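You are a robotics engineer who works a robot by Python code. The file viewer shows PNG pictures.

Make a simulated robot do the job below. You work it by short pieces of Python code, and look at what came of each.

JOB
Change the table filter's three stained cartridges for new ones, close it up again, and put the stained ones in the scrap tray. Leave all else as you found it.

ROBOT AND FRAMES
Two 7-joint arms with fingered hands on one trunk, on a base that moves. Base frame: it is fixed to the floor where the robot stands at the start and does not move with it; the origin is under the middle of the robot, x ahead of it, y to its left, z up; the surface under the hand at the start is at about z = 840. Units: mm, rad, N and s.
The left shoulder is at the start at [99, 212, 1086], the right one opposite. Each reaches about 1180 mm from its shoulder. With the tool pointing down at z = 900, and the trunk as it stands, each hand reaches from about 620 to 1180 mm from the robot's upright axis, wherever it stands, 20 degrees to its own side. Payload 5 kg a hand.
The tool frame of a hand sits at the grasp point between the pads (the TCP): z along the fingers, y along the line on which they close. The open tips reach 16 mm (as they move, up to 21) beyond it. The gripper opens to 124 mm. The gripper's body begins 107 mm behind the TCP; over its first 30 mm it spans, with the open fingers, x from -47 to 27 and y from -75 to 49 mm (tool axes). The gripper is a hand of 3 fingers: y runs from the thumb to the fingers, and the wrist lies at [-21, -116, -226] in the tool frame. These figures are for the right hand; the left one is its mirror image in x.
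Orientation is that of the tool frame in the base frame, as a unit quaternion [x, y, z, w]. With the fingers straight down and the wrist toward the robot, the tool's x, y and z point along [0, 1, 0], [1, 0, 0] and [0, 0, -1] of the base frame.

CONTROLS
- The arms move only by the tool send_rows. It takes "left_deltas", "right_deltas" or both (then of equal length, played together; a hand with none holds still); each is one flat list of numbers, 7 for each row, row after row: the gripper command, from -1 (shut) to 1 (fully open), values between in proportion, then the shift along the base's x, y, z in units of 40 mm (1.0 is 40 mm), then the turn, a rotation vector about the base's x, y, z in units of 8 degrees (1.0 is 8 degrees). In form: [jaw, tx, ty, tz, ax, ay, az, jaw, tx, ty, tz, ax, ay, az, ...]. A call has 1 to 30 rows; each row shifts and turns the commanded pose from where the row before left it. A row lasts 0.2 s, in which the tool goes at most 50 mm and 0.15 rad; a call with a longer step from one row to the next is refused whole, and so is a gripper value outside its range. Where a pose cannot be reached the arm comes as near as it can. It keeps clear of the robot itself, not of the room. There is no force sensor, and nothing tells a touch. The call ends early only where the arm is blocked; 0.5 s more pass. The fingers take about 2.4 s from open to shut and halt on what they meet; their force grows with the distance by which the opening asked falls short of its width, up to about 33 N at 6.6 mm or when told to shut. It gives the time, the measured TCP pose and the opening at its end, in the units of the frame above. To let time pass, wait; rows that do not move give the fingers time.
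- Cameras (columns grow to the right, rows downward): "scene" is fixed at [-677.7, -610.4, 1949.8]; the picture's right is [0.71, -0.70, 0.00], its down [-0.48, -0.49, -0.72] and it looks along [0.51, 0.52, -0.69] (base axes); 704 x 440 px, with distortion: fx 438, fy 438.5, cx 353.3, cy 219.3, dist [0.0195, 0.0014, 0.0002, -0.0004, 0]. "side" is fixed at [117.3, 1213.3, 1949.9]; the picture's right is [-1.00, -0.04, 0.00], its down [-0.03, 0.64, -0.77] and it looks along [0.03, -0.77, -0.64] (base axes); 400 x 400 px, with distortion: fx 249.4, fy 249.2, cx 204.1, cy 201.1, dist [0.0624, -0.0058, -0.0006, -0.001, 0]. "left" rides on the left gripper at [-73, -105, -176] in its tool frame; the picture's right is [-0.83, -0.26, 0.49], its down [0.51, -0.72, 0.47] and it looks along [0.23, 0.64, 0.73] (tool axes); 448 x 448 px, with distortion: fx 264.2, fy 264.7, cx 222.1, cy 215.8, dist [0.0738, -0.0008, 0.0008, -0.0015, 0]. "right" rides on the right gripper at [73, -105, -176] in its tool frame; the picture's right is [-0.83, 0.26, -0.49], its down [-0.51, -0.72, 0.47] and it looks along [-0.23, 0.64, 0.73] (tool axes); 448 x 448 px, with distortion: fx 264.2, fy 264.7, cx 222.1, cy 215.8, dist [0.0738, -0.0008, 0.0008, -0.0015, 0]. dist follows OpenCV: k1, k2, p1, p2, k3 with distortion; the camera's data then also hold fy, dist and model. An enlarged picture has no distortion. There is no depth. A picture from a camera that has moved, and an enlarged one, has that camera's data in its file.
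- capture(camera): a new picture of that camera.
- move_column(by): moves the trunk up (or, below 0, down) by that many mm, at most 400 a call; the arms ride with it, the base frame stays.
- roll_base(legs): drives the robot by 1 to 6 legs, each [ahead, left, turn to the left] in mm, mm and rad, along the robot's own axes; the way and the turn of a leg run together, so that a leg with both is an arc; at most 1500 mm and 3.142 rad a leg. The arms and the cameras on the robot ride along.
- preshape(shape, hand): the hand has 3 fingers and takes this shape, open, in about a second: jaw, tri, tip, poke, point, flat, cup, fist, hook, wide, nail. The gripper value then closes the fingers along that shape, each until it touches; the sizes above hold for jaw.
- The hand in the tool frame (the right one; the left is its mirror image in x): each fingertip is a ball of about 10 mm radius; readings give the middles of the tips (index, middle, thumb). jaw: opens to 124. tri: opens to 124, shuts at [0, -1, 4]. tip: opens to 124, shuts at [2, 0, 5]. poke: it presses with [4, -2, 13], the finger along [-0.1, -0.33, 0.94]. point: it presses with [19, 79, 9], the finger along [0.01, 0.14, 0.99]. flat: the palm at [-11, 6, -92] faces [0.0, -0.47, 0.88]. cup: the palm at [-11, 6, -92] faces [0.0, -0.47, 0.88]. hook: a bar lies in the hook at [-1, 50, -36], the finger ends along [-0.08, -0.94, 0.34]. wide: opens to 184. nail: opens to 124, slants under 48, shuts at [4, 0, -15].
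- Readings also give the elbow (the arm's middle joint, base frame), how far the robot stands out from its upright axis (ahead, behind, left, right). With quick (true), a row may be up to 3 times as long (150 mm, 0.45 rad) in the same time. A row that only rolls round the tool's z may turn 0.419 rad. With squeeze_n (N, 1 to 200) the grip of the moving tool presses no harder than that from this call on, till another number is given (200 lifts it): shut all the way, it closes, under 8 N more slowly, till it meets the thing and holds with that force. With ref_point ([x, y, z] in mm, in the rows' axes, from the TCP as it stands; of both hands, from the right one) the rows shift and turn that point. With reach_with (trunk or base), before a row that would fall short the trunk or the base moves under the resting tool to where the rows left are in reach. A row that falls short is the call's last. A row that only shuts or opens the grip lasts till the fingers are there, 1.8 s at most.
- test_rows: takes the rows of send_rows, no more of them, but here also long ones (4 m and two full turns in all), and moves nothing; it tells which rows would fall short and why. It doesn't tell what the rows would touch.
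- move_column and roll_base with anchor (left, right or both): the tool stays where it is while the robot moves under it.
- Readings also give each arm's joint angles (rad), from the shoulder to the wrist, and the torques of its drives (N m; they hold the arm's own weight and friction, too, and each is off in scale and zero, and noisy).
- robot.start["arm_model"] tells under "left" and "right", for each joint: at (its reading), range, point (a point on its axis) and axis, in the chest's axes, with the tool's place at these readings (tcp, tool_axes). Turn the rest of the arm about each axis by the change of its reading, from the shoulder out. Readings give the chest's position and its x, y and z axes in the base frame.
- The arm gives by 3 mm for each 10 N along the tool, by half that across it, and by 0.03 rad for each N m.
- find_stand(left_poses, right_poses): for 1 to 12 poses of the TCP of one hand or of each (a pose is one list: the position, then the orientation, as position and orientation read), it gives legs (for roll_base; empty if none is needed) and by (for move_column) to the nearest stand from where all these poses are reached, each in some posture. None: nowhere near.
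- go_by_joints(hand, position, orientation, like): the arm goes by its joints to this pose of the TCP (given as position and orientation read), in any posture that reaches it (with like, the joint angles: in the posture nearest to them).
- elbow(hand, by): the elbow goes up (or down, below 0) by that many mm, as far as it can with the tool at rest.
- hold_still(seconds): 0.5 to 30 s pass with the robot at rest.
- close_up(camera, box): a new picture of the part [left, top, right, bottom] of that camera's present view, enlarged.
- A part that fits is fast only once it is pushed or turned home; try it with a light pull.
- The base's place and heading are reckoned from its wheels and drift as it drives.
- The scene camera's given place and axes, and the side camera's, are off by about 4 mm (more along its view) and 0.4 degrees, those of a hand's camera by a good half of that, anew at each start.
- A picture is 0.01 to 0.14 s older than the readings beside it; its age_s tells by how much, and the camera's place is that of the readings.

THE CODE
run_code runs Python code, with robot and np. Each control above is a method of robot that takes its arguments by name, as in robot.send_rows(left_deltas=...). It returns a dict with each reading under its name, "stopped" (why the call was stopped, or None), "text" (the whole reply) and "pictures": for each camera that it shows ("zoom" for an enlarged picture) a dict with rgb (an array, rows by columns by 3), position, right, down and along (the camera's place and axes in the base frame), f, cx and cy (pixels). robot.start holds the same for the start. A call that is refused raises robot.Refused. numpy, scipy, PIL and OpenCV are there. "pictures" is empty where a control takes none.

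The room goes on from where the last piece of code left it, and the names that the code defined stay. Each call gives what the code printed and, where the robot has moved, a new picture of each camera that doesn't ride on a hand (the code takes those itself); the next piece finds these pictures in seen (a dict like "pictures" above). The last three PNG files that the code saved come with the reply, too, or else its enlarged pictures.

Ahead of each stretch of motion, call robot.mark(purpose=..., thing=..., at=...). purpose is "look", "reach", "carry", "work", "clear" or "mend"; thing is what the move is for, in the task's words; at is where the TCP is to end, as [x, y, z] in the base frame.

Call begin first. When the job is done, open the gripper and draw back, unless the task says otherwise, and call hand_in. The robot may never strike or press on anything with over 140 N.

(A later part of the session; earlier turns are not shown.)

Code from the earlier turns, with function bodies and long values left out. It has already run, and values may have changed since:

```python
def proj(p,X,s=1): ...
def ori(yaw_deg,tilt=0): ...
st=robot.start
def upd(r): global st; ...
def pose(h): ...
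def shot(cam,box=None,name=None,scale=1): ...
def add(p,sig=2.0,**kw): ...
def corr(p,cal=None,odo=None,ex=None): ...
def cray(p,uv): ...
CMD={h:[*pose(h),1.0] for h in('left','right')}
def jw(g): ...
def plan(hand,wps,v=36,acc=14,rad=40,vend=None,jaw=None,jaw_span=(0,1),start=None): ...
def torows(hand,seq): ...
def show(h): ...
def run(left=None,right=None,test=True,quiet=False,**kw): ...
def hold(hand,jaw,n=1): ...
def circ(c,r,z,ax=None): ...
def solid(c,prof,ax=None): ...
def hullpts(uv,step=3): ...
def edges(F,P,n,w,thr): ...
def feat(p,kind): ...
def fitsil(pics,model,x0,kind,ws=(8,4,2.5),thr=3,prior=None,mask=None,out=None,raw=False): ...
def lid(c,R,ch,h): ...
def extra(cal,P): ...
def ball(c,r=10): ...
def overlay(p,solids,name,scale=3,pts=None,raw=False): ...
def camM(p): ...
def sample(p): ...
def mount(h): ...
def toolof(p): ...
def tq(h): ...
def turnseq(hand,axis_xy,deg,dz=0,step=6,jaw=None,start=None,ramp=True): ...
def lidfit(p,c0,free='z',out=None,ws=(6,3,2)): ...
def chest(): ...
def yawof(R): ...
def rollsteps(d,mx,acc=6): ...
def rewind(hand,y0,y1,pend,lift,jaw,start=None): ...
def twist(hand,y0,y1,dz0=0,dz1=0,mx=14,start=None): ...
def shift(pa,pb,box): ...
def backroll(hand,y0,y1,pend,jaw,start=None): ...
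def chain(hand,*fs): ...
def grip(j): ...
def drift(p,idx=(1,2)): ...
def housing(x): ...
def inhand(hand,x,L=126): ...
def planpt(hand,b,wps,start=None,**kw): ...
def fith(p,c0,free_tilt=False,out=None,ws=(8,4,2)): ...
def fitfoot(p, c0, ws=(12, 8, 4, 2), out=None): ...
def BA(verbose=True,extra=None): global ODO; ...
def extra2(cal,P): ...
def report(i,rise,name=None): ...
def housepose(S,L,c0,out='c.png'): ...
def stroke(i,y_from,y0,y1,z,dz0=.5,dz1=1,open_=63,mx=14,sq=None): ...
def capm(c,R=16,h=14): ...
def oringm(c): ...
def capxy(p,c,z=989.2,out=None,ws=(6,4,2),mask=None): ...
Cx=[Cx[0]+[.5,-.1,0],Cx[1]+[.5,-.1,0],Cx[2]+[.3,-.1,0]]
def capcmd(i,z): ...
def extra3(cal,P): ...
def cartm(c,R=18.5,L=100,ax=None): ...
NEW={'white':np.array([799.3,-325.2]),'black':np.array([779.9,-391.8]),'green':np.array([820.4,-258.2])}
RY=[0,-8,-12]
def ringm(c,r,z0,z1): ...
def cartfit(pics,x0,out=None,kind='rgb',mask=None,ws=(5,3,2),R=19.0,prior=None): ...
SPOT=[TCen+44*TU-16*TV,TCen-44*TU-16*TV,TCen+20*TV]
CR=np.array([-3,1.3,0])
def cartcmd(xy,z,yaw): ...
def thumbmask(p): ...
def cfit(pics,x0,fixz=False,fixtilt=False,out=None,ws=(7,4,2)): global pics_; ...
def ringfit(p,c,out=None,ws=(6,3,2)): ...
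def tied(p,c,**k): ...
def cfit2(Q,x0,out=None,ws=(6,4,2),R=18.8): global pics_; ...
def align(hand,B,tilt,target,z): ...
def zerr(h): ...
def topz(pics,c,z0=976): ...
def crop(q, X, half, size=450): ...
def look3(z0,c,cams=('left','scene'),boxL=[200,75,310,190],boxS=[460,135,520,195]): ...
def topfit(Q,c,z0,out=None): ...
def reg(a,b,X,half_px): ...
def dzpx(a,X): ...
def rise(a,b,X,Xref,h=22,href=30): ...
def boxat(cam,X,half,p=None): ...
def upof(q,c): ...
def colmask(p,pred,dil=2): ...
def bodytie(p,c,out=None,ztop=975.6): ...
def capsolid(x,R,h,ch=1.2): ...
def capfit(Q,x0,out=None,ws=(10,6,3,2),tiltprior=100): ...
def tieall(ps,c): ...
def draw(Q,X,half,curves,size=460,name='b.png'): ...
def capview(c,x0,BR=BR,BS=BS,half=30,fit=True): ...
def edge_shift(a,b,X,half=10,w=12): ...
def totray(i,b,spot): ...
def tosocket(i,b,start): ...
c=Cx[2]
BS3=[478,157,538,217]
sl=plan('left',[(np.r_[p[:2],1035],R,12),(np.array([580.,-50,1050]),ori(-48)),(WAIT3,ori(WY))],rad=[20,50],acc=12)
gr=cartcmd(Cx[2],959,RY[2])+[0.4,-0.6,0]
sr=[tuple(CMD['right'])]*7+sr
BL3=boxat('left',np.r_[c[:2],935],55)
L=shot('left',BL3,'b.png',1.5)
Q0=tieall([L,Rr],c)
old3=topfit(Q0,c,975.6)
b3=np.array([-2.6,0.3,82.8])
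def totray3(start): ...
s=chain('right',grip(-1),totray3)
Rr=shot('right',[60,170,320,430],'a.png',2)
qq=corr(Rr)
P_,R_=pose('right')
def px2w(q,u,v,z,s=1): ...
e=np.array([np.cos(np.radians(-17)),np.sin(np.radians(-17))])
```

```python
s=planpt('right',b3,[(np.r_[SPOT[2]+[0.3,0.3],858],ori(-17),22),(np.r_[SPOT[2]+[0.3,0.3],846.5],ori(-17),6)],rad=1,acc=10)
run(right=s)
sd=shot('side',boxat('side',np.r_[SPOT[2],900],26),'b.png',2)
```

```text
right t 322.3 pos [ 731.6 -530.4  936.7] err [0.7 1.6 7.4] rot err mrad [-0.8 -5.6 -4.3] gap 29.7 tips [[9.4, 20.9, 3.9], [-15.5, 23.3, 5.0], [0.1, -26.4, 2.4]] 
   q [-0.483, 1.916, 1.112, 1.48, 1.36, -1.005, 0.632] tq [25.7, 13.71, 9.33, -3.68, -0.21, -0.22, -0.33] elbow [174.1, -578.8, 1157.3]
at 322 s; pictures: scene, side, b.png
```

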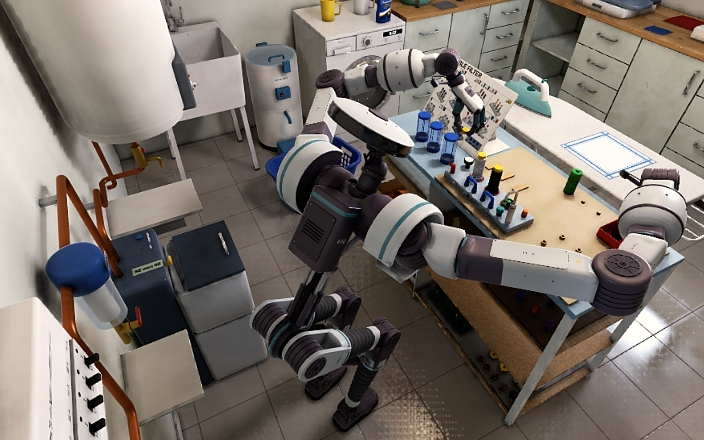

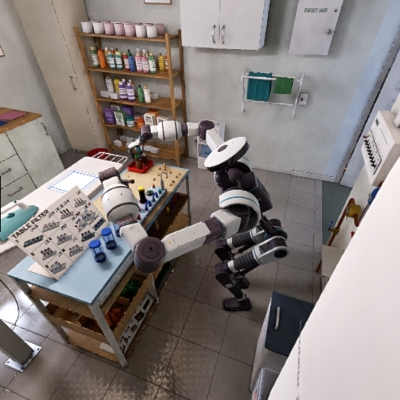

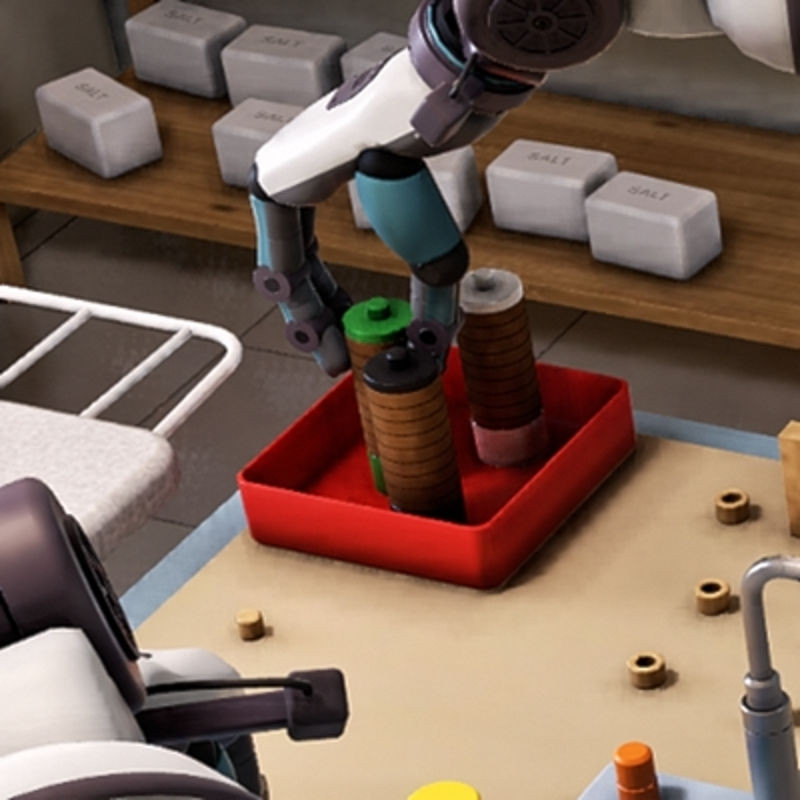

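```python
Rr=shot('right',[120,200,280,360],'a.png',1.5);lf=shot('left',boxat('left',np.r_[SPOT[2],910],40),'c.png',2)
Q=[corr(Rr),corr(sd),corr(lf)]
x,B=cfit2([Q[0]],[*SPOT[2],949,0,0],out='b.png',ws=(14,8,4,2))
P_,R_=pose('right');print('top in tool',R_.inv().apply(x[:3]-P_))
```

```text
top [ 724.1 -528.1  962.4] tilt [5.8 4.8] bottom [ 723.6 -527.6  862.4] res 0.35
top in tool [ -0.1  -7.7 -25.7]
at 322 s; pictures: a.png, c.png, b.png
```

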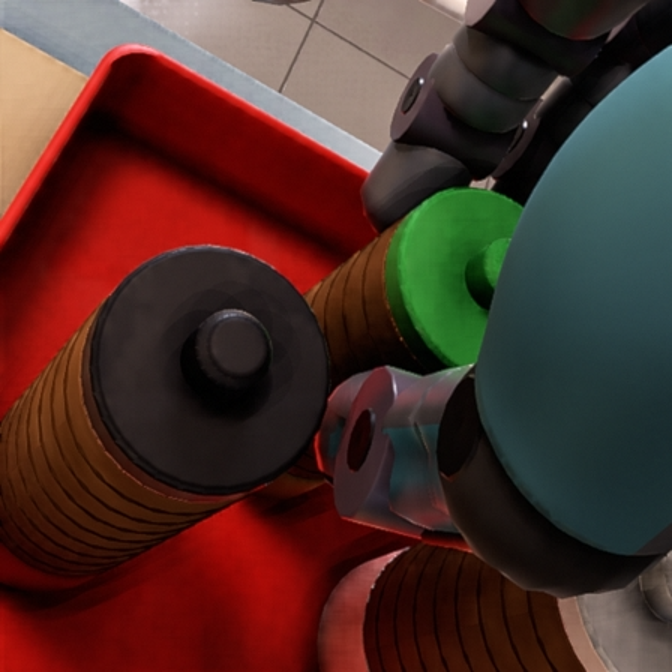

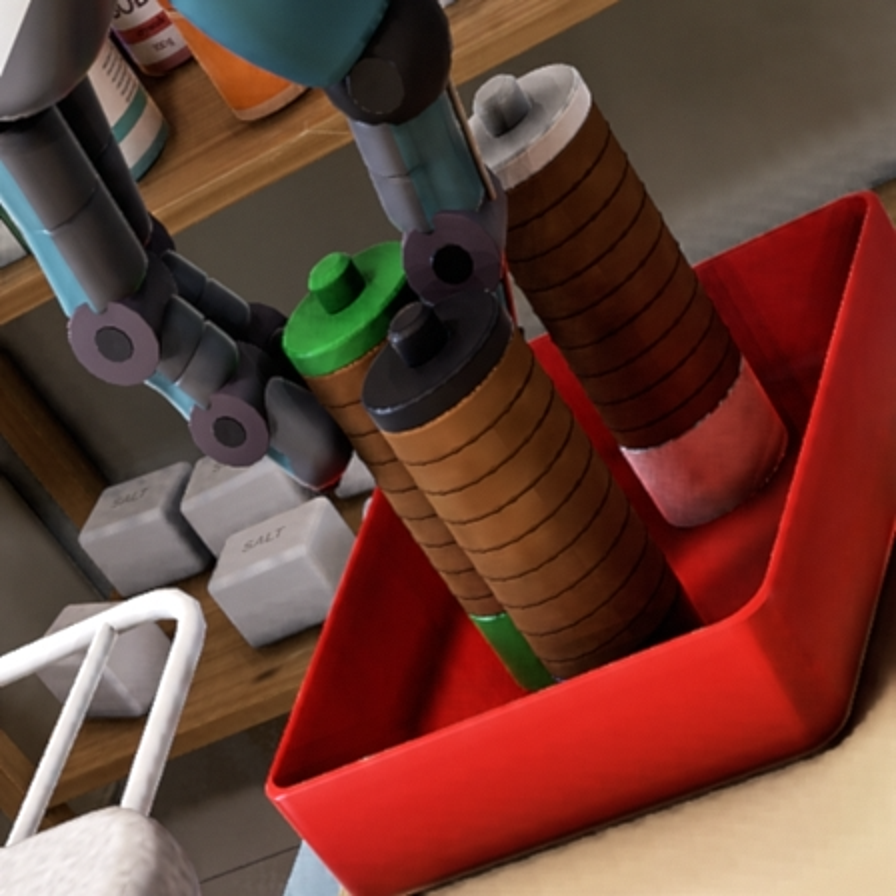

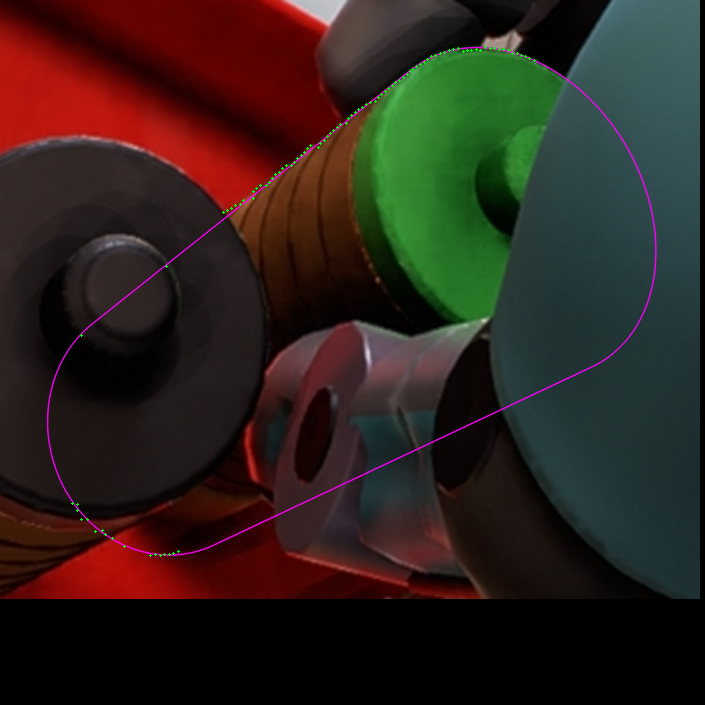

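```python
def zat(q,u,v,xy,s):
    u=(u+.5)/s-.5;v=(v+.5)/s-.5
    d=q['along']+(u-q['cx'])/q['f']*q['right']+(v-q['cy'])/q['f']*q['down']
    t=((np.array(xy)-q['position'][:2])@d[:2])/(d[:2]@d[:2]);return (q['position']+t*d).round(1)
gxy=(P_+R_.apply([-3,0,0]))[:2]
for nm,xy,ul,us in [('green',gxy,(331,272),(378,303)),('black',(707.4,-484.3),(409,320),(396,352)),('white',(682.2,-567),(494,91),(484,275))]:
    print(nm,zat(corr(lf),*ul,xy,2),zat(corr(sd),*us,xy,2))
```

```text
green [ 730.5 -533.3  957.6] [ 730.3 -533.4  958.2]
black [ 708.  -484.1  958.2] [ 708.6 -483.9  958.3]
white [ 683.2 -566.8  958.2] [ 682.8 -566.8  957. ]
at 322 s; pictures: none, as the robot has not moved
```

```python
p,R,j=CMD['right'];p=p+[0,0,5.5]
gn=cartcmd(NEW['green'],929,-15)+[-0.8,-0.3,0];print(gn)
robot.mark(purpose='reach',thing='new green mineral cartridge',at=list(map(float,gn)))
s=chain('right',lambda c_:[(p,R,-1)],grip(jw(52)),lambda c_:plan('right',[(np.r_[p[:2],1005],R,18),(np.r_[gn[:2],1000],ori(-15)),(gn,ori(-15),14)],v=34,rad=20,start=c_))
for p_,R_,j in s: print(p_.round(0),end=' ')
run(right=s)
Rr=shot('right',[120,200,280,360],'a.png',1.5)
qq=corr(Rr);P_,R_=pose('right')
x,m,n=fitsil([qq],lambda x,_:[cartm(np.r_[x[:2],945.7],18.8,100)],NEW['green'],'rgb',ws=(12,8,4,2),raw=True,mask=thumbmask([qq]))
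print(x,NEW['green'],m,R_.inv().apply(np.r_[x,930]-P_))
sd=shot('side',boxat('side',np.r_[SPOT[2]+[20,100],900],40),'b.png',2)
```

```text
[ 818.4 -255.6  928.4]
[ 731. -532.  935.] [ 731. -532.  935.] [ 731. -532.  941.] [ 731. -532.  958.] [ 731. -532.  975.] [ 731. -531.  992.] [ 733. -524. 1002.] [ 741. -499. 1004.] [ 751. -468. 1004.] [ 761. -437. 1003.] [ 771. -405. 1003.] [ 781. -374. 1002.] [ 791. -343. 1002.] [ 801. -311. 1001.] [ 811. -280. 1000.] [ 816. -262.  997.] [ 818. -257.  988.] [ 818. -256.  976.] [ 818. -256.  962.] [ 818. -256.  948.] [ 818. -256.  935.] [ 818. -256.  928.] right t 328.2 pos [ 819.7 -255.1  927.4] err [ 1.3  0.5 -1. ] rot err mrad [-1.2  1.6 -2. ] gap 52.6 tips [[7.5, 35.9, 4.8], [-14.6, 36.0, 5.3], [0.4, -36.6, 2.4]] 
   q [-0.548, 2.32, 1.11, 1.513, 1.286, -1.054, 1.063] tq [47.54, 8.75, 16.19, -6.34, -0.77, 0.73, -0.12] elbow [322.2, -468.5, 1204.7]
[ 821.7 -259.2] [ 820.4 -258.2] 0.27945149665271174 [-3.5  3.  -2.6]
at 328 s; pictures: scene, side, a.png, b.png
```

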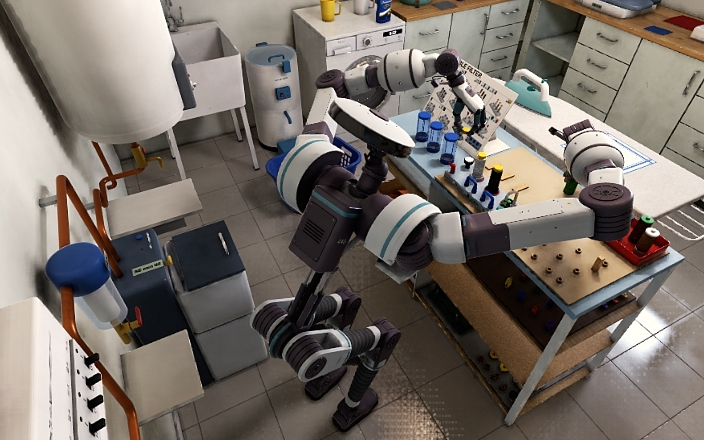

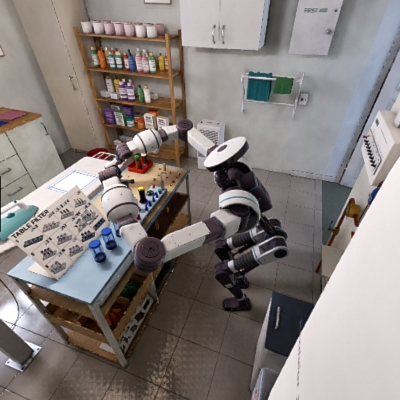

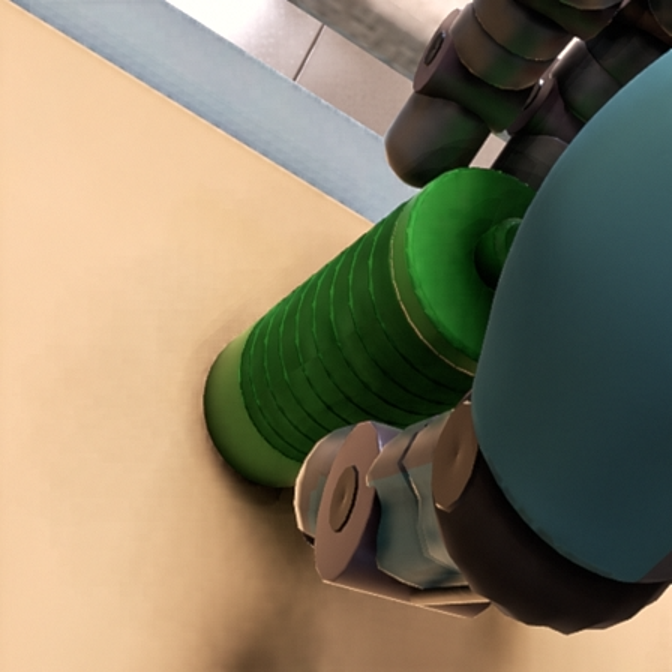

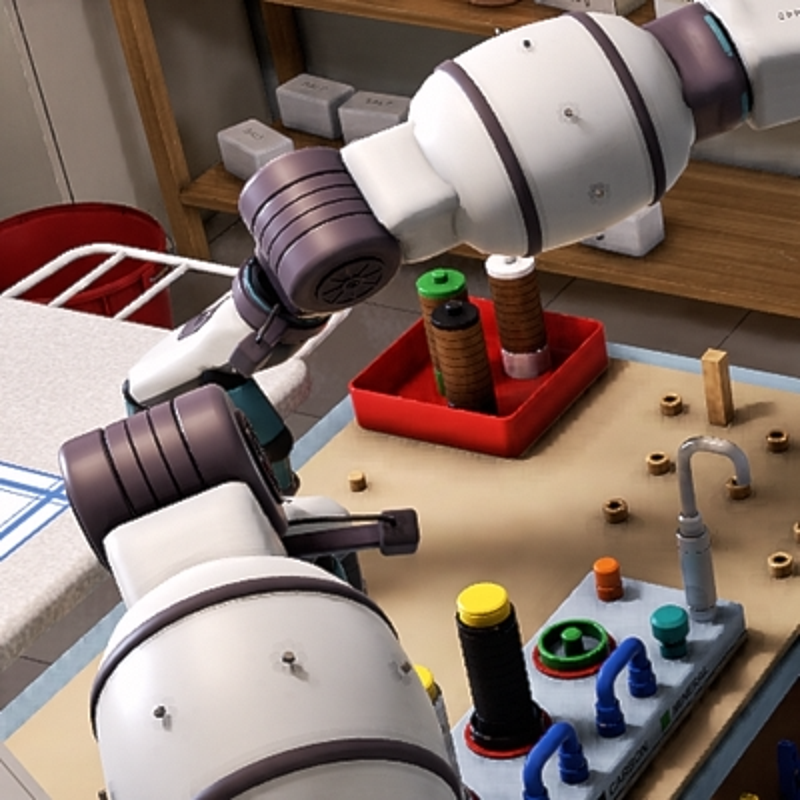

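```python
bn3=np.array([-3.0,0.3,82.5])
def tosocket(i,b,start):
    c=Cx[i];B0=start[0]+start[1].apply(b);e=np.array([np.cos(np.radians(-17)),np.sin(np.radians(-17))])
    wps=[(np.r_[B0[:2],905],start[1],18),(np.r_[c[:2]+e*85,926],ori(RY[i])),(np.r_[c[:2],925],ori(RY[i]),22),(np.r_[c[:2],904],ori(RY[i]),10)]
    return planpt('right',b,wps,rad=[30,50,14],start=start)
gn2=gn+np.r_[ori(-15).apply([0,2,0])[:2],0]
s=chain('right',lambda c_:[(gn2,c_[1],c_[2])],grip(-1),lambda c_:tosocket(2,bn3,c_))
for p,R,j in s: print((p+R.apply(bn3)).round(0),end=' ')
robot.mark(purpose='carry',thing='new green mineral cartridge to socket 3',at=list(map(float,s[-1][0])))
run(right=s,squeeze_n=22)
c=Cx[2]
BL3=boxat('left',np.r_[c[:2],945],58)
sdb=boxat('side',np.r_[c[:2],940],32)
ps=[shot('right',[120,200,280,360]),shot('left',BL3),shot('side',sdb,'b.png',1.5)];Q=tieall(ps[:2],c)
x,B=cfit2(Q,[*c[:2],1003,0,0],out='a.png',ws=(10,6,4,2));print(B[:2]-c[:2])
```

```text
[ 820. -259.  846.] [ 820. -259.  846.] [ 820. -259.  853.] [ 820. -259.  870.] [ 819. -259.  886.] [ 813. -256.  898.] [ 798. -249.  907.] [ 766. -234.  911.] [ 735. -220.  915.] [ 703. -205.  918.] [ 671. -191.  922.] [ 642. -178.  924.] [ 621. -170.  925.] [ 601. -164.  926.] [ 580. -157.  925.] [ 561. -152.  924.] [ 556. -150.  919.] [ 554. -149.  910.] [ 554. -149.  904.] right t 333.2 pos [ 554.3 -146.1  986.5] err [-0.2  0.3  0. ] rot err mrad [ 1.3 -1.6 -4.4] gap 0.0 tips [[7.5, 6.2, 5.7], [-15.2, 2.6, 3.0], [-0.8, -5.3, 2.1]] 
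   q [-0.3, 2.121, 1.15, 2.258, 1.262, -1.374, 1.463] tq [31.38, 13.08, 13.28, -6.86, -1.06, 0.45, -0.12] elbow [227.1, -536.5, 1238.0]
top [ 554.1 -147.7 1008.6] tilt [33.5  5. ] bottom [ 553.6 -144.3  908.6] res 0.59
[-0.6  5.1]
at 333 s; pictures: scene, side, b.png, a.png
```

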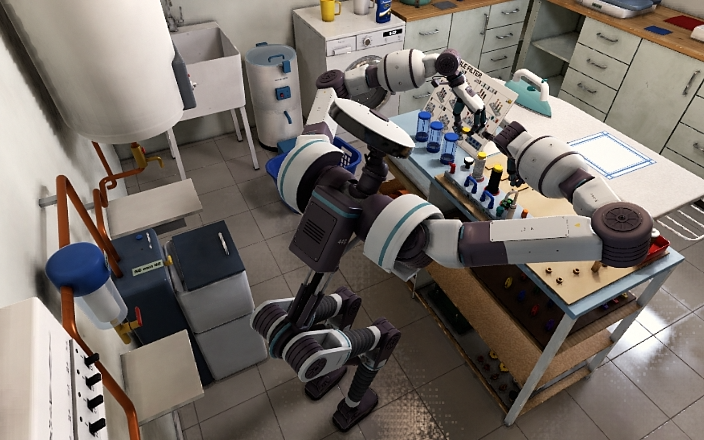

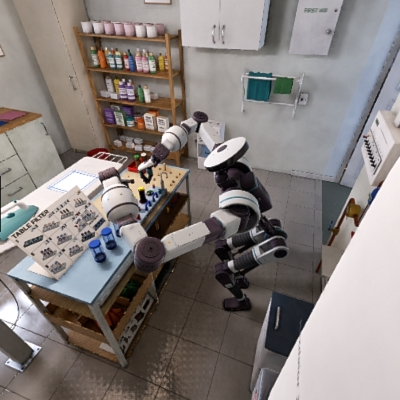

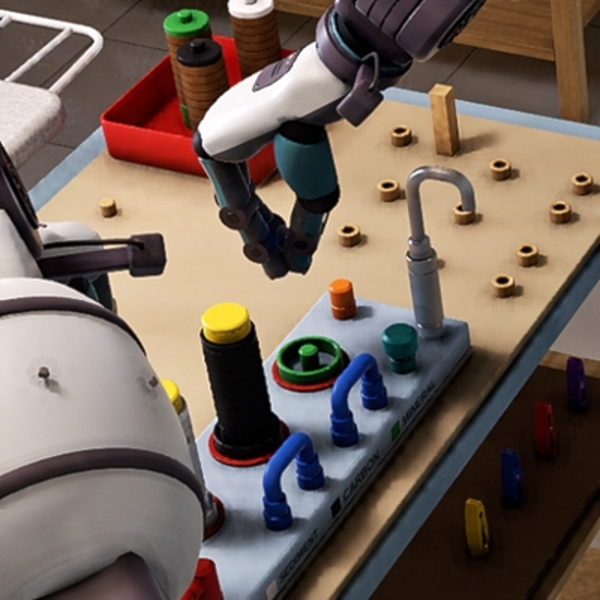

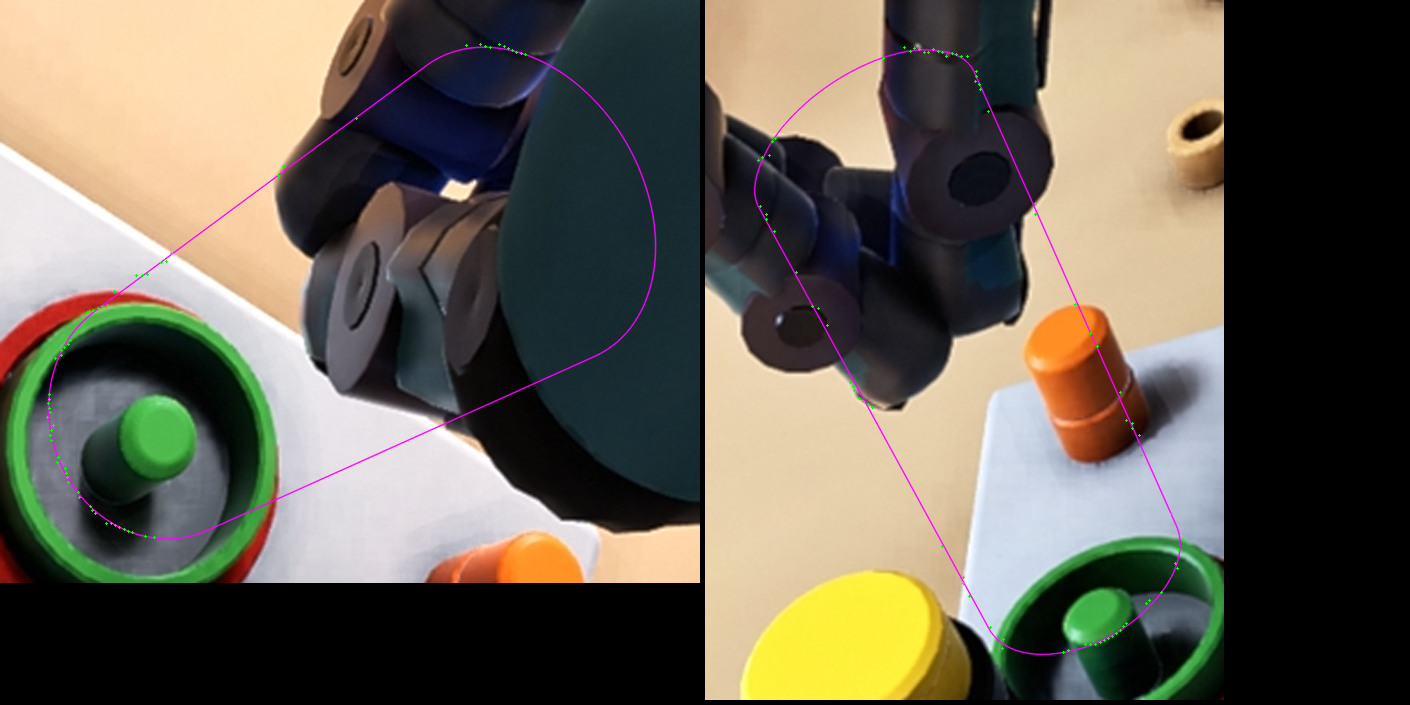

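```python
print(st['text'][:1500])
lf=shot('left',None,'a.png',2)
rt=shot('right',None,'b.png',2)
S=shot('scene',[520,140,640,230],'c.png',1.5)
```

```text
time_s: 333.2
left_position: [612.4, 116.2, 1049.0]
left_orientation: [0.995, 0.104, -0.003, 0.0]
left_finger_gap: 25.4
left_shape: jaw
left_fingertips: [[-8.1, 21.0, 4.2], [15.8, 21.3, 4.5], [-0.4, -22.2, 2.8]]
left_joint angles: [2.302, 0.733, -1.304, 1.747, 1.911, -1.271, -0.314]
left_joint torques: [45.15, -4.16, 17.84, -1.85, 1.05, 1.89, -0.21]
left_elbow: [367.3, 576.8, 1134.4]
right_position: [554.3, -146.1, 986.5]
right_orientation: [0.779, 0.628, 0.001, 0.0]
right_finger_gap: 0.0
right_shape: jaw
right_fingertips: [[7.5, 6.2, 5.7], [-15.2, 2.6, 3.0], [-0.8, -5.3, 2.1]]
right_joint angles: [-0.3, 2.121, 1.15, 2.258, 1.262, -1.374, 1.463]
right_joint torques: [31.38, 13.08, 13.28, -6.86, -1.06, 0.45, -0.12]
right_elbow: [227.1, -536.5, 1238.0]
right joints allow a turn about the tool's z of: [1.745, -4.189]
trunk travel left (down, up): [-275.0, 288.0]
robot x, y, heading: [-104.2, 71.5, 0.004]
stands out: [775.0, 297.0, 594.0, 688.0]
chest position: [-20.9, 69.0, 1097.7]
chest axes: [[0.8074, 0.0016, -0.59], [-0.002, 1.0, 0.0], [0.59, 0.0012, 0.8074]]
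at 333 s; pictures: a.png, b.png, c.png
```

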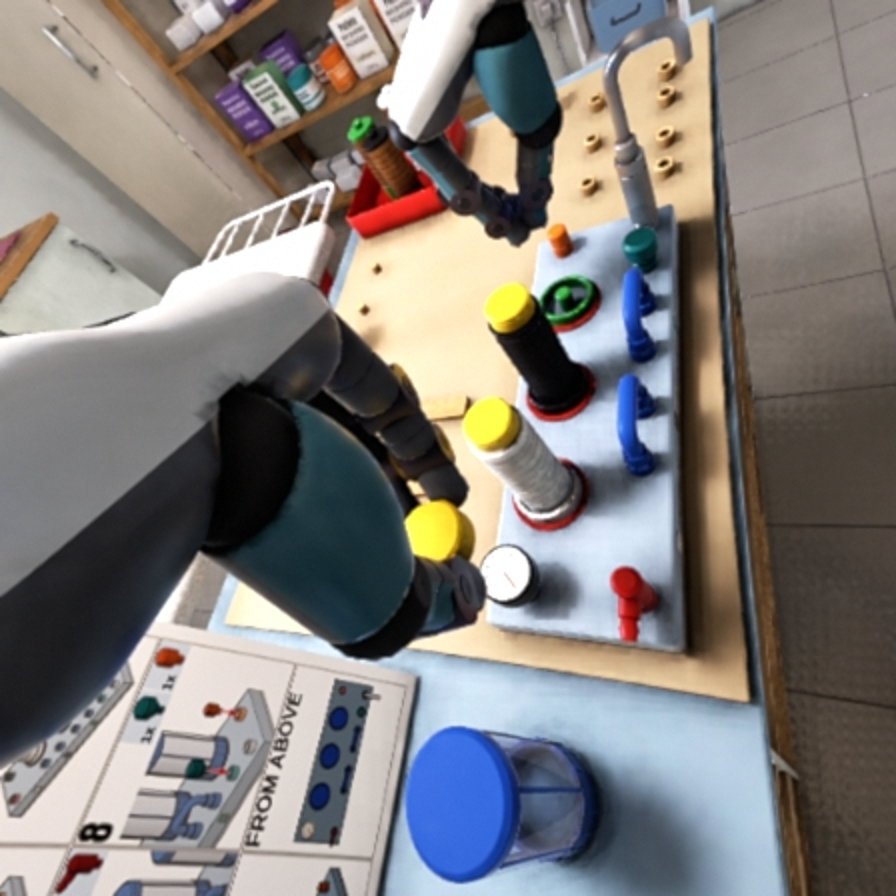

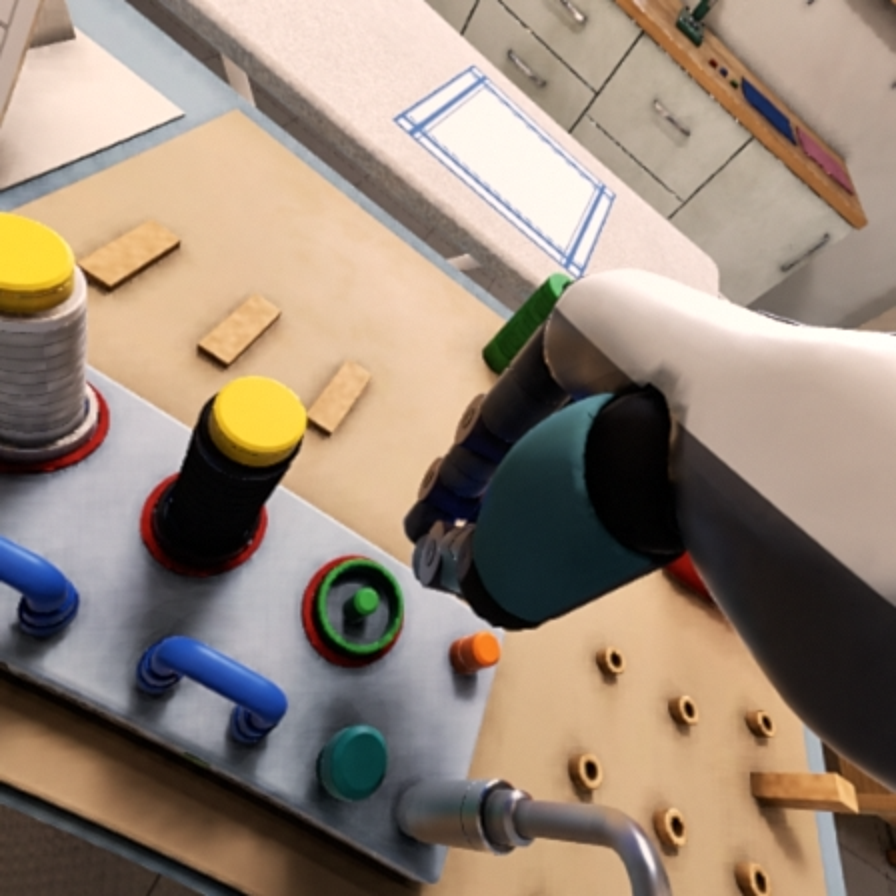

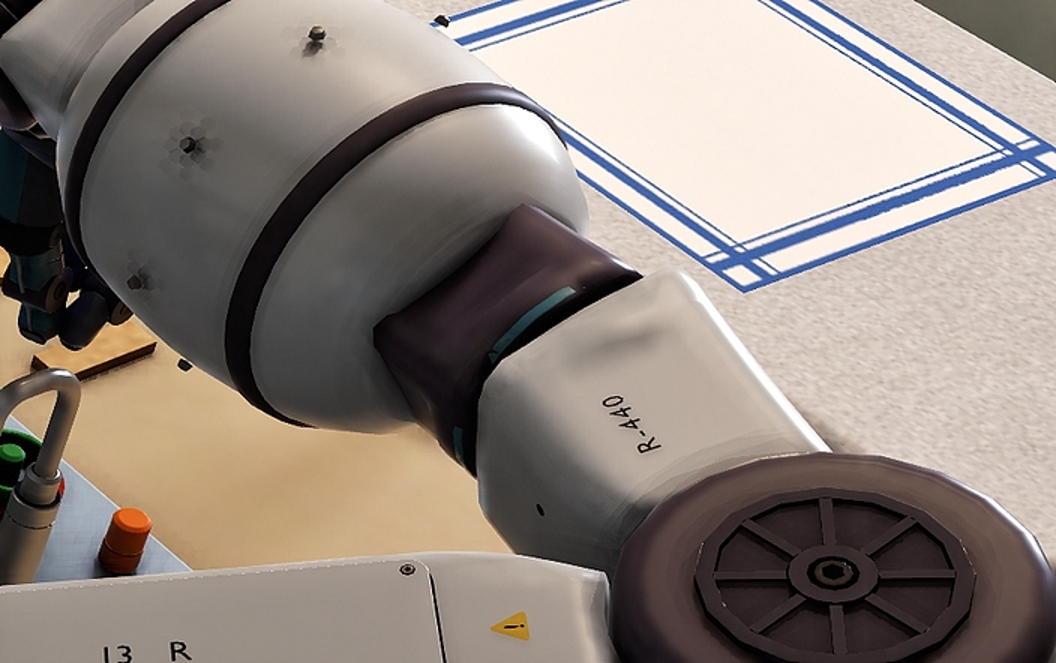

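```python
rz=shot('right',[225,120,305,200],'b.png',1.5);qq=corr(rz)
x,m,n=fitsil([qq],lambda x,_:[cartm(np.r_[x[:2],945.7],18.8,100)],NEW['green'],'green',ws=(12,8,4,2),raw=True,mask=lambda i,j,P,n:n@[.7,.7]<0.2,out='c.png');print(x,m)
assert np.linalg.norm(x-NEW['green'])<7
robot.mark(purpose='mend',thing='new green mineral cartridge: grip again',at=list(map(float,gn2)))
p,R,j=CMD['right']
s=plan('right',[(np.r_[p[:2]+[25,-8],1000],R),(np.r_[gn2[:2],1002],ori(-15)),(gn2,ori(-15),14)],v=32,rad=[12,22],jaw=jw(54))
for p_,R_,j in s: print(p_.round(0),end=' ')
run(right=s)
Rr=shot('right',[120,200,280,360],'a.png',1.5)
qq=corr(Rr);P_,R_=pose('right')
x,m,n=fitsil([qq],lambda x,_:[cartm(np.r_[x[:2],945.7],18.8,100)],NEW['green'],'rgb',ws=(12,8,4,2),raw=True,mask=thumbmask([qq]))
print(x,NEW['green'],m,R_.inv().apply(np.r_[x,930]-P_))
```

```text
[ 818.5 -259.6] 0.27881965035965095
[ 560. -148.  989.] [ 576. -154.  998.] [ 604. -165. 1000.] [ 632. -177. 1000.] [ 660. -188. 1001.] [ 689. -200. 1001.] [ 717. -212. 1001.] [ 745. -224. 1001.] [ 774. -236. 1002.] [ 801. -248. 1002.] [ 815. -254.  997.] [ 820. -256.  988.] [ 820. -256.  975.] [ 820. -256.  962.] [ 820. -256.  948.] [ 820. -256.  935.] [ 820. -256.  928.] right t 337.1 pos [ 818.6 -255.7  927.3] err [-1.8  0.4 -1.1] rot err mrad [-0.8  4.4 -2. ] gap 54.0 tips [[7.8, 36.6, 4.7], [-15.8, 37.4, 5.0], [0.2, -38.1, 4.5]] 
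   q [-0.548, 2.316, 1.119, 1.515, 1.285, -1.061, 1.061] tq [46.14, 8.63, 15.34, -6.2, -0.92, 0.8, -0.1] elbow [325.5, -470.2, 1205.2]
[ 819.6 -258.9] [ 820.4 -258.2] 0.337110947375578 [-2.9  1.8 -2.7]
at 337 s; pictures: scene, side, b.png, c.png, a.png
```

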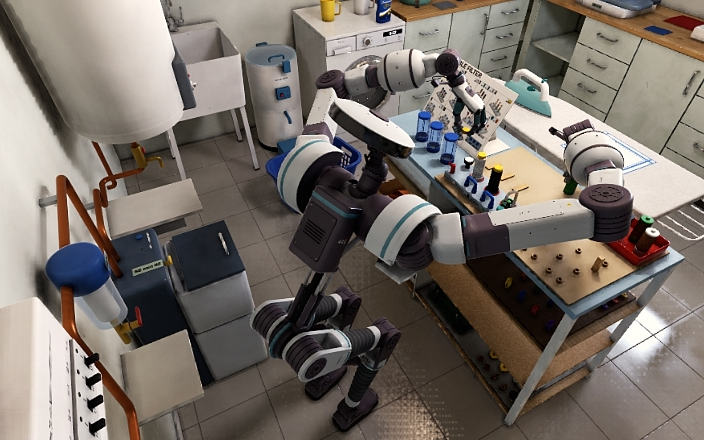

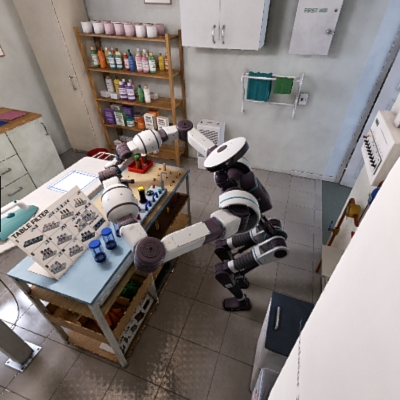

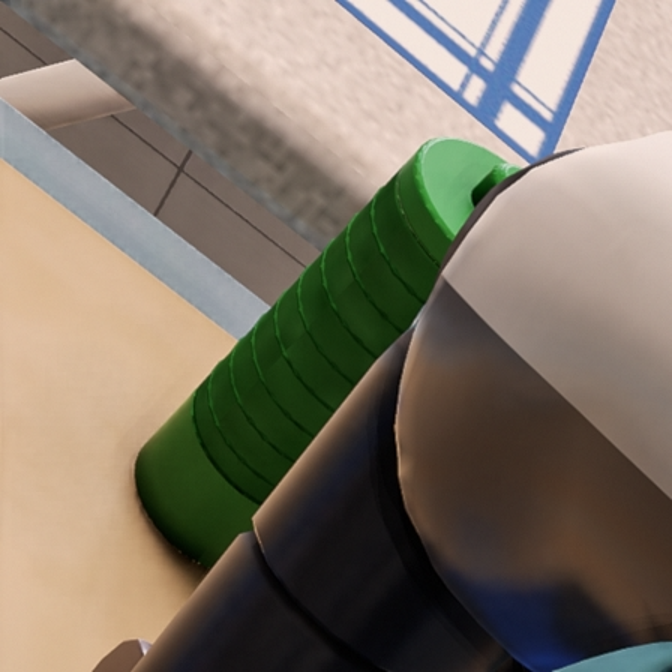

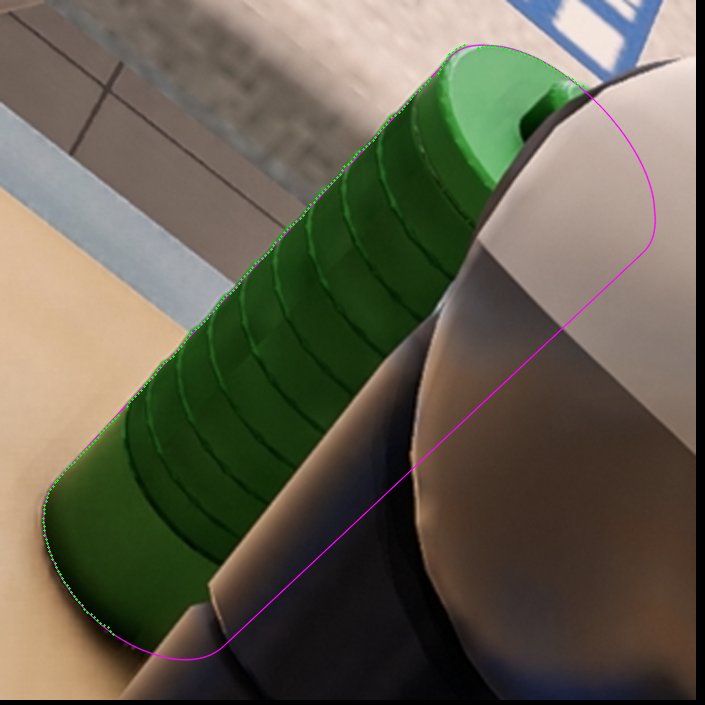

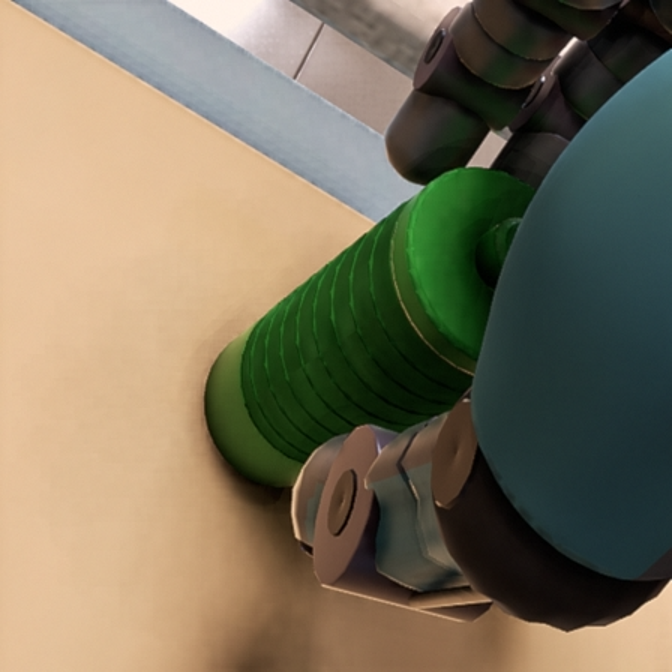

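```python
robot.mark(purpose='carry',thing='new green mineral cartridge to socket 3',at=[554.5,-146.4,986.5])
r=run(right=chain('right',grip(-1),grip(-1)),squeeze_n=22)
assert 25<st['right_finger_gap']<33
s=tosocket(2,bn3,CMD['right'])
run(right=s)
print(st['right_finger_gap'])
ps=[shot('right',[120,200,280,360]),shot('left',BL3),shot('side',sdb,'b.png',1.5)];Q=tieall(ps[:2],c)
x,B=cfit2(Q,[*c[:2],1003,0,0],out='a.png',ws=(10,6,4,2));print(B[:2]-c[:2])
```

```text
right t 338.8 pos [ 818.8 -255.8  926.8] err [-1.6  0.3 -1.6] rot err mrad [-0.8  4.4 -2. ] gap 29.3 tips [[9.6, 24.4, 4.9], [-16.3, 22.5, 5.4], [-0.2, -26.0, 3.3]] 
   q [-0.548, 2.316, 1.119, 1.515, 1.285, -1.061, 1.061] tq [47.2, 8.47, 16.36, -6.07, -0.87, 0.92, -0.11] elbow [325.5, -470.2, 1205.2]
right t 342.7 pos [ 554.  -147.1  985.3] err [-0.5 -0.7 -1.2] rot err mrad [ 1.8  4.1 -1.6] gap 28.0 tips [[9.5, 23.5, 4.6], [-16.0, 21.7, 4.9], [0.8, -25.9, 3.3]] 
   q [-0.29, 2.121, 1.14, 2.258, 1.265, -1.368, 1.461] tq [31.3, 13.58, 14.24, -7.17, -1.12, 0.48, -0.13] elbow [225.9, -531.2, 1243.2]
28.0
top [ 555.8 -149.5 1004.3] tilt [4.7 9.2] bottom [ 554.9 -149.   904.3] res 0.41
[0.7 0.4]
at 343 s; pictures: scene, side, b.png, a.png
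```

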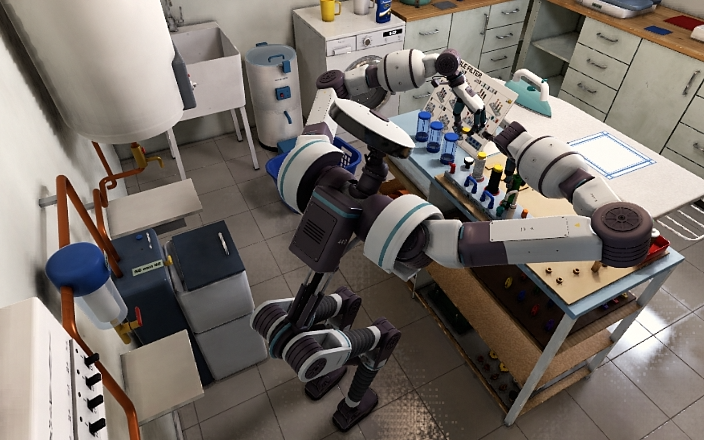

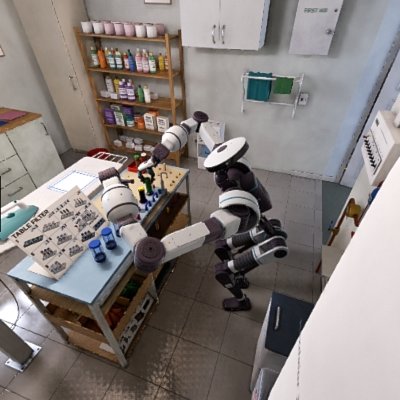

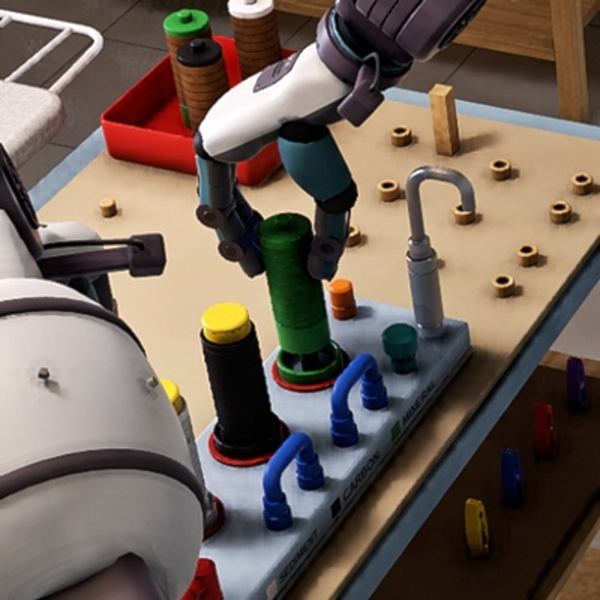

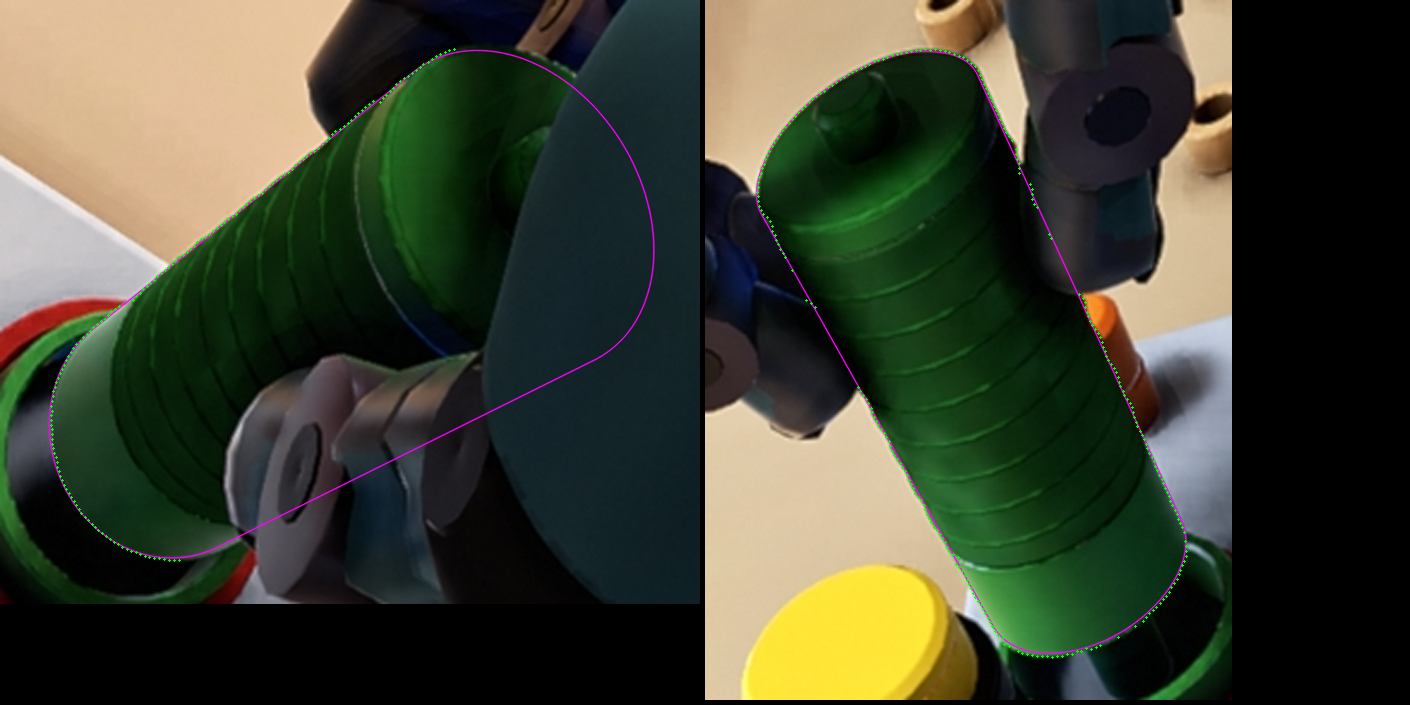

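```python
pa,Ra=align('right',B,x[3:5]*0.8,c,875.6);SEAT3=pa.copy()
robot.mark(purpose='work',thing='new green mineral cartridge: press home in socket 3',at=list(map(float,pa)))
s=plan('right',[(pa+[0,0,24],Ra,6),(pa+[0,0,-7],Ra,7)],v=8,acc=5,rad=1)
run(right=s)
Q=tieall([shot('left',BL3,'a.png',1.5),shot('right',[120,200,280,360])],c);print(topfit(Q,c,975.6),'old',old3)
```

```text
right t 344.2 pos [ 553.8 -146.5  956.3] err [ 0.6 -0.   5.5] rot err mrad [-1.5 -2.  -1.6] gap 28.0 tips [[9.5, 23.5, 4.6], [-16.2, 23.4, 4.4], [0.2, -25.9, 3.3]] 
   q [-0.342, 2.117, 1.124, 2.285, 1.187, -1.354, 1.503] tq [24.04, 12.64, 7.94, -4.57, 0.13, 0.33, -0.3] elbow [231.3, -531.5, 1229.7]
[  0.4   0.9 976. ] old [  0.4   0.  976.3]
at 344 s; pictures: scene, side, a.png
```

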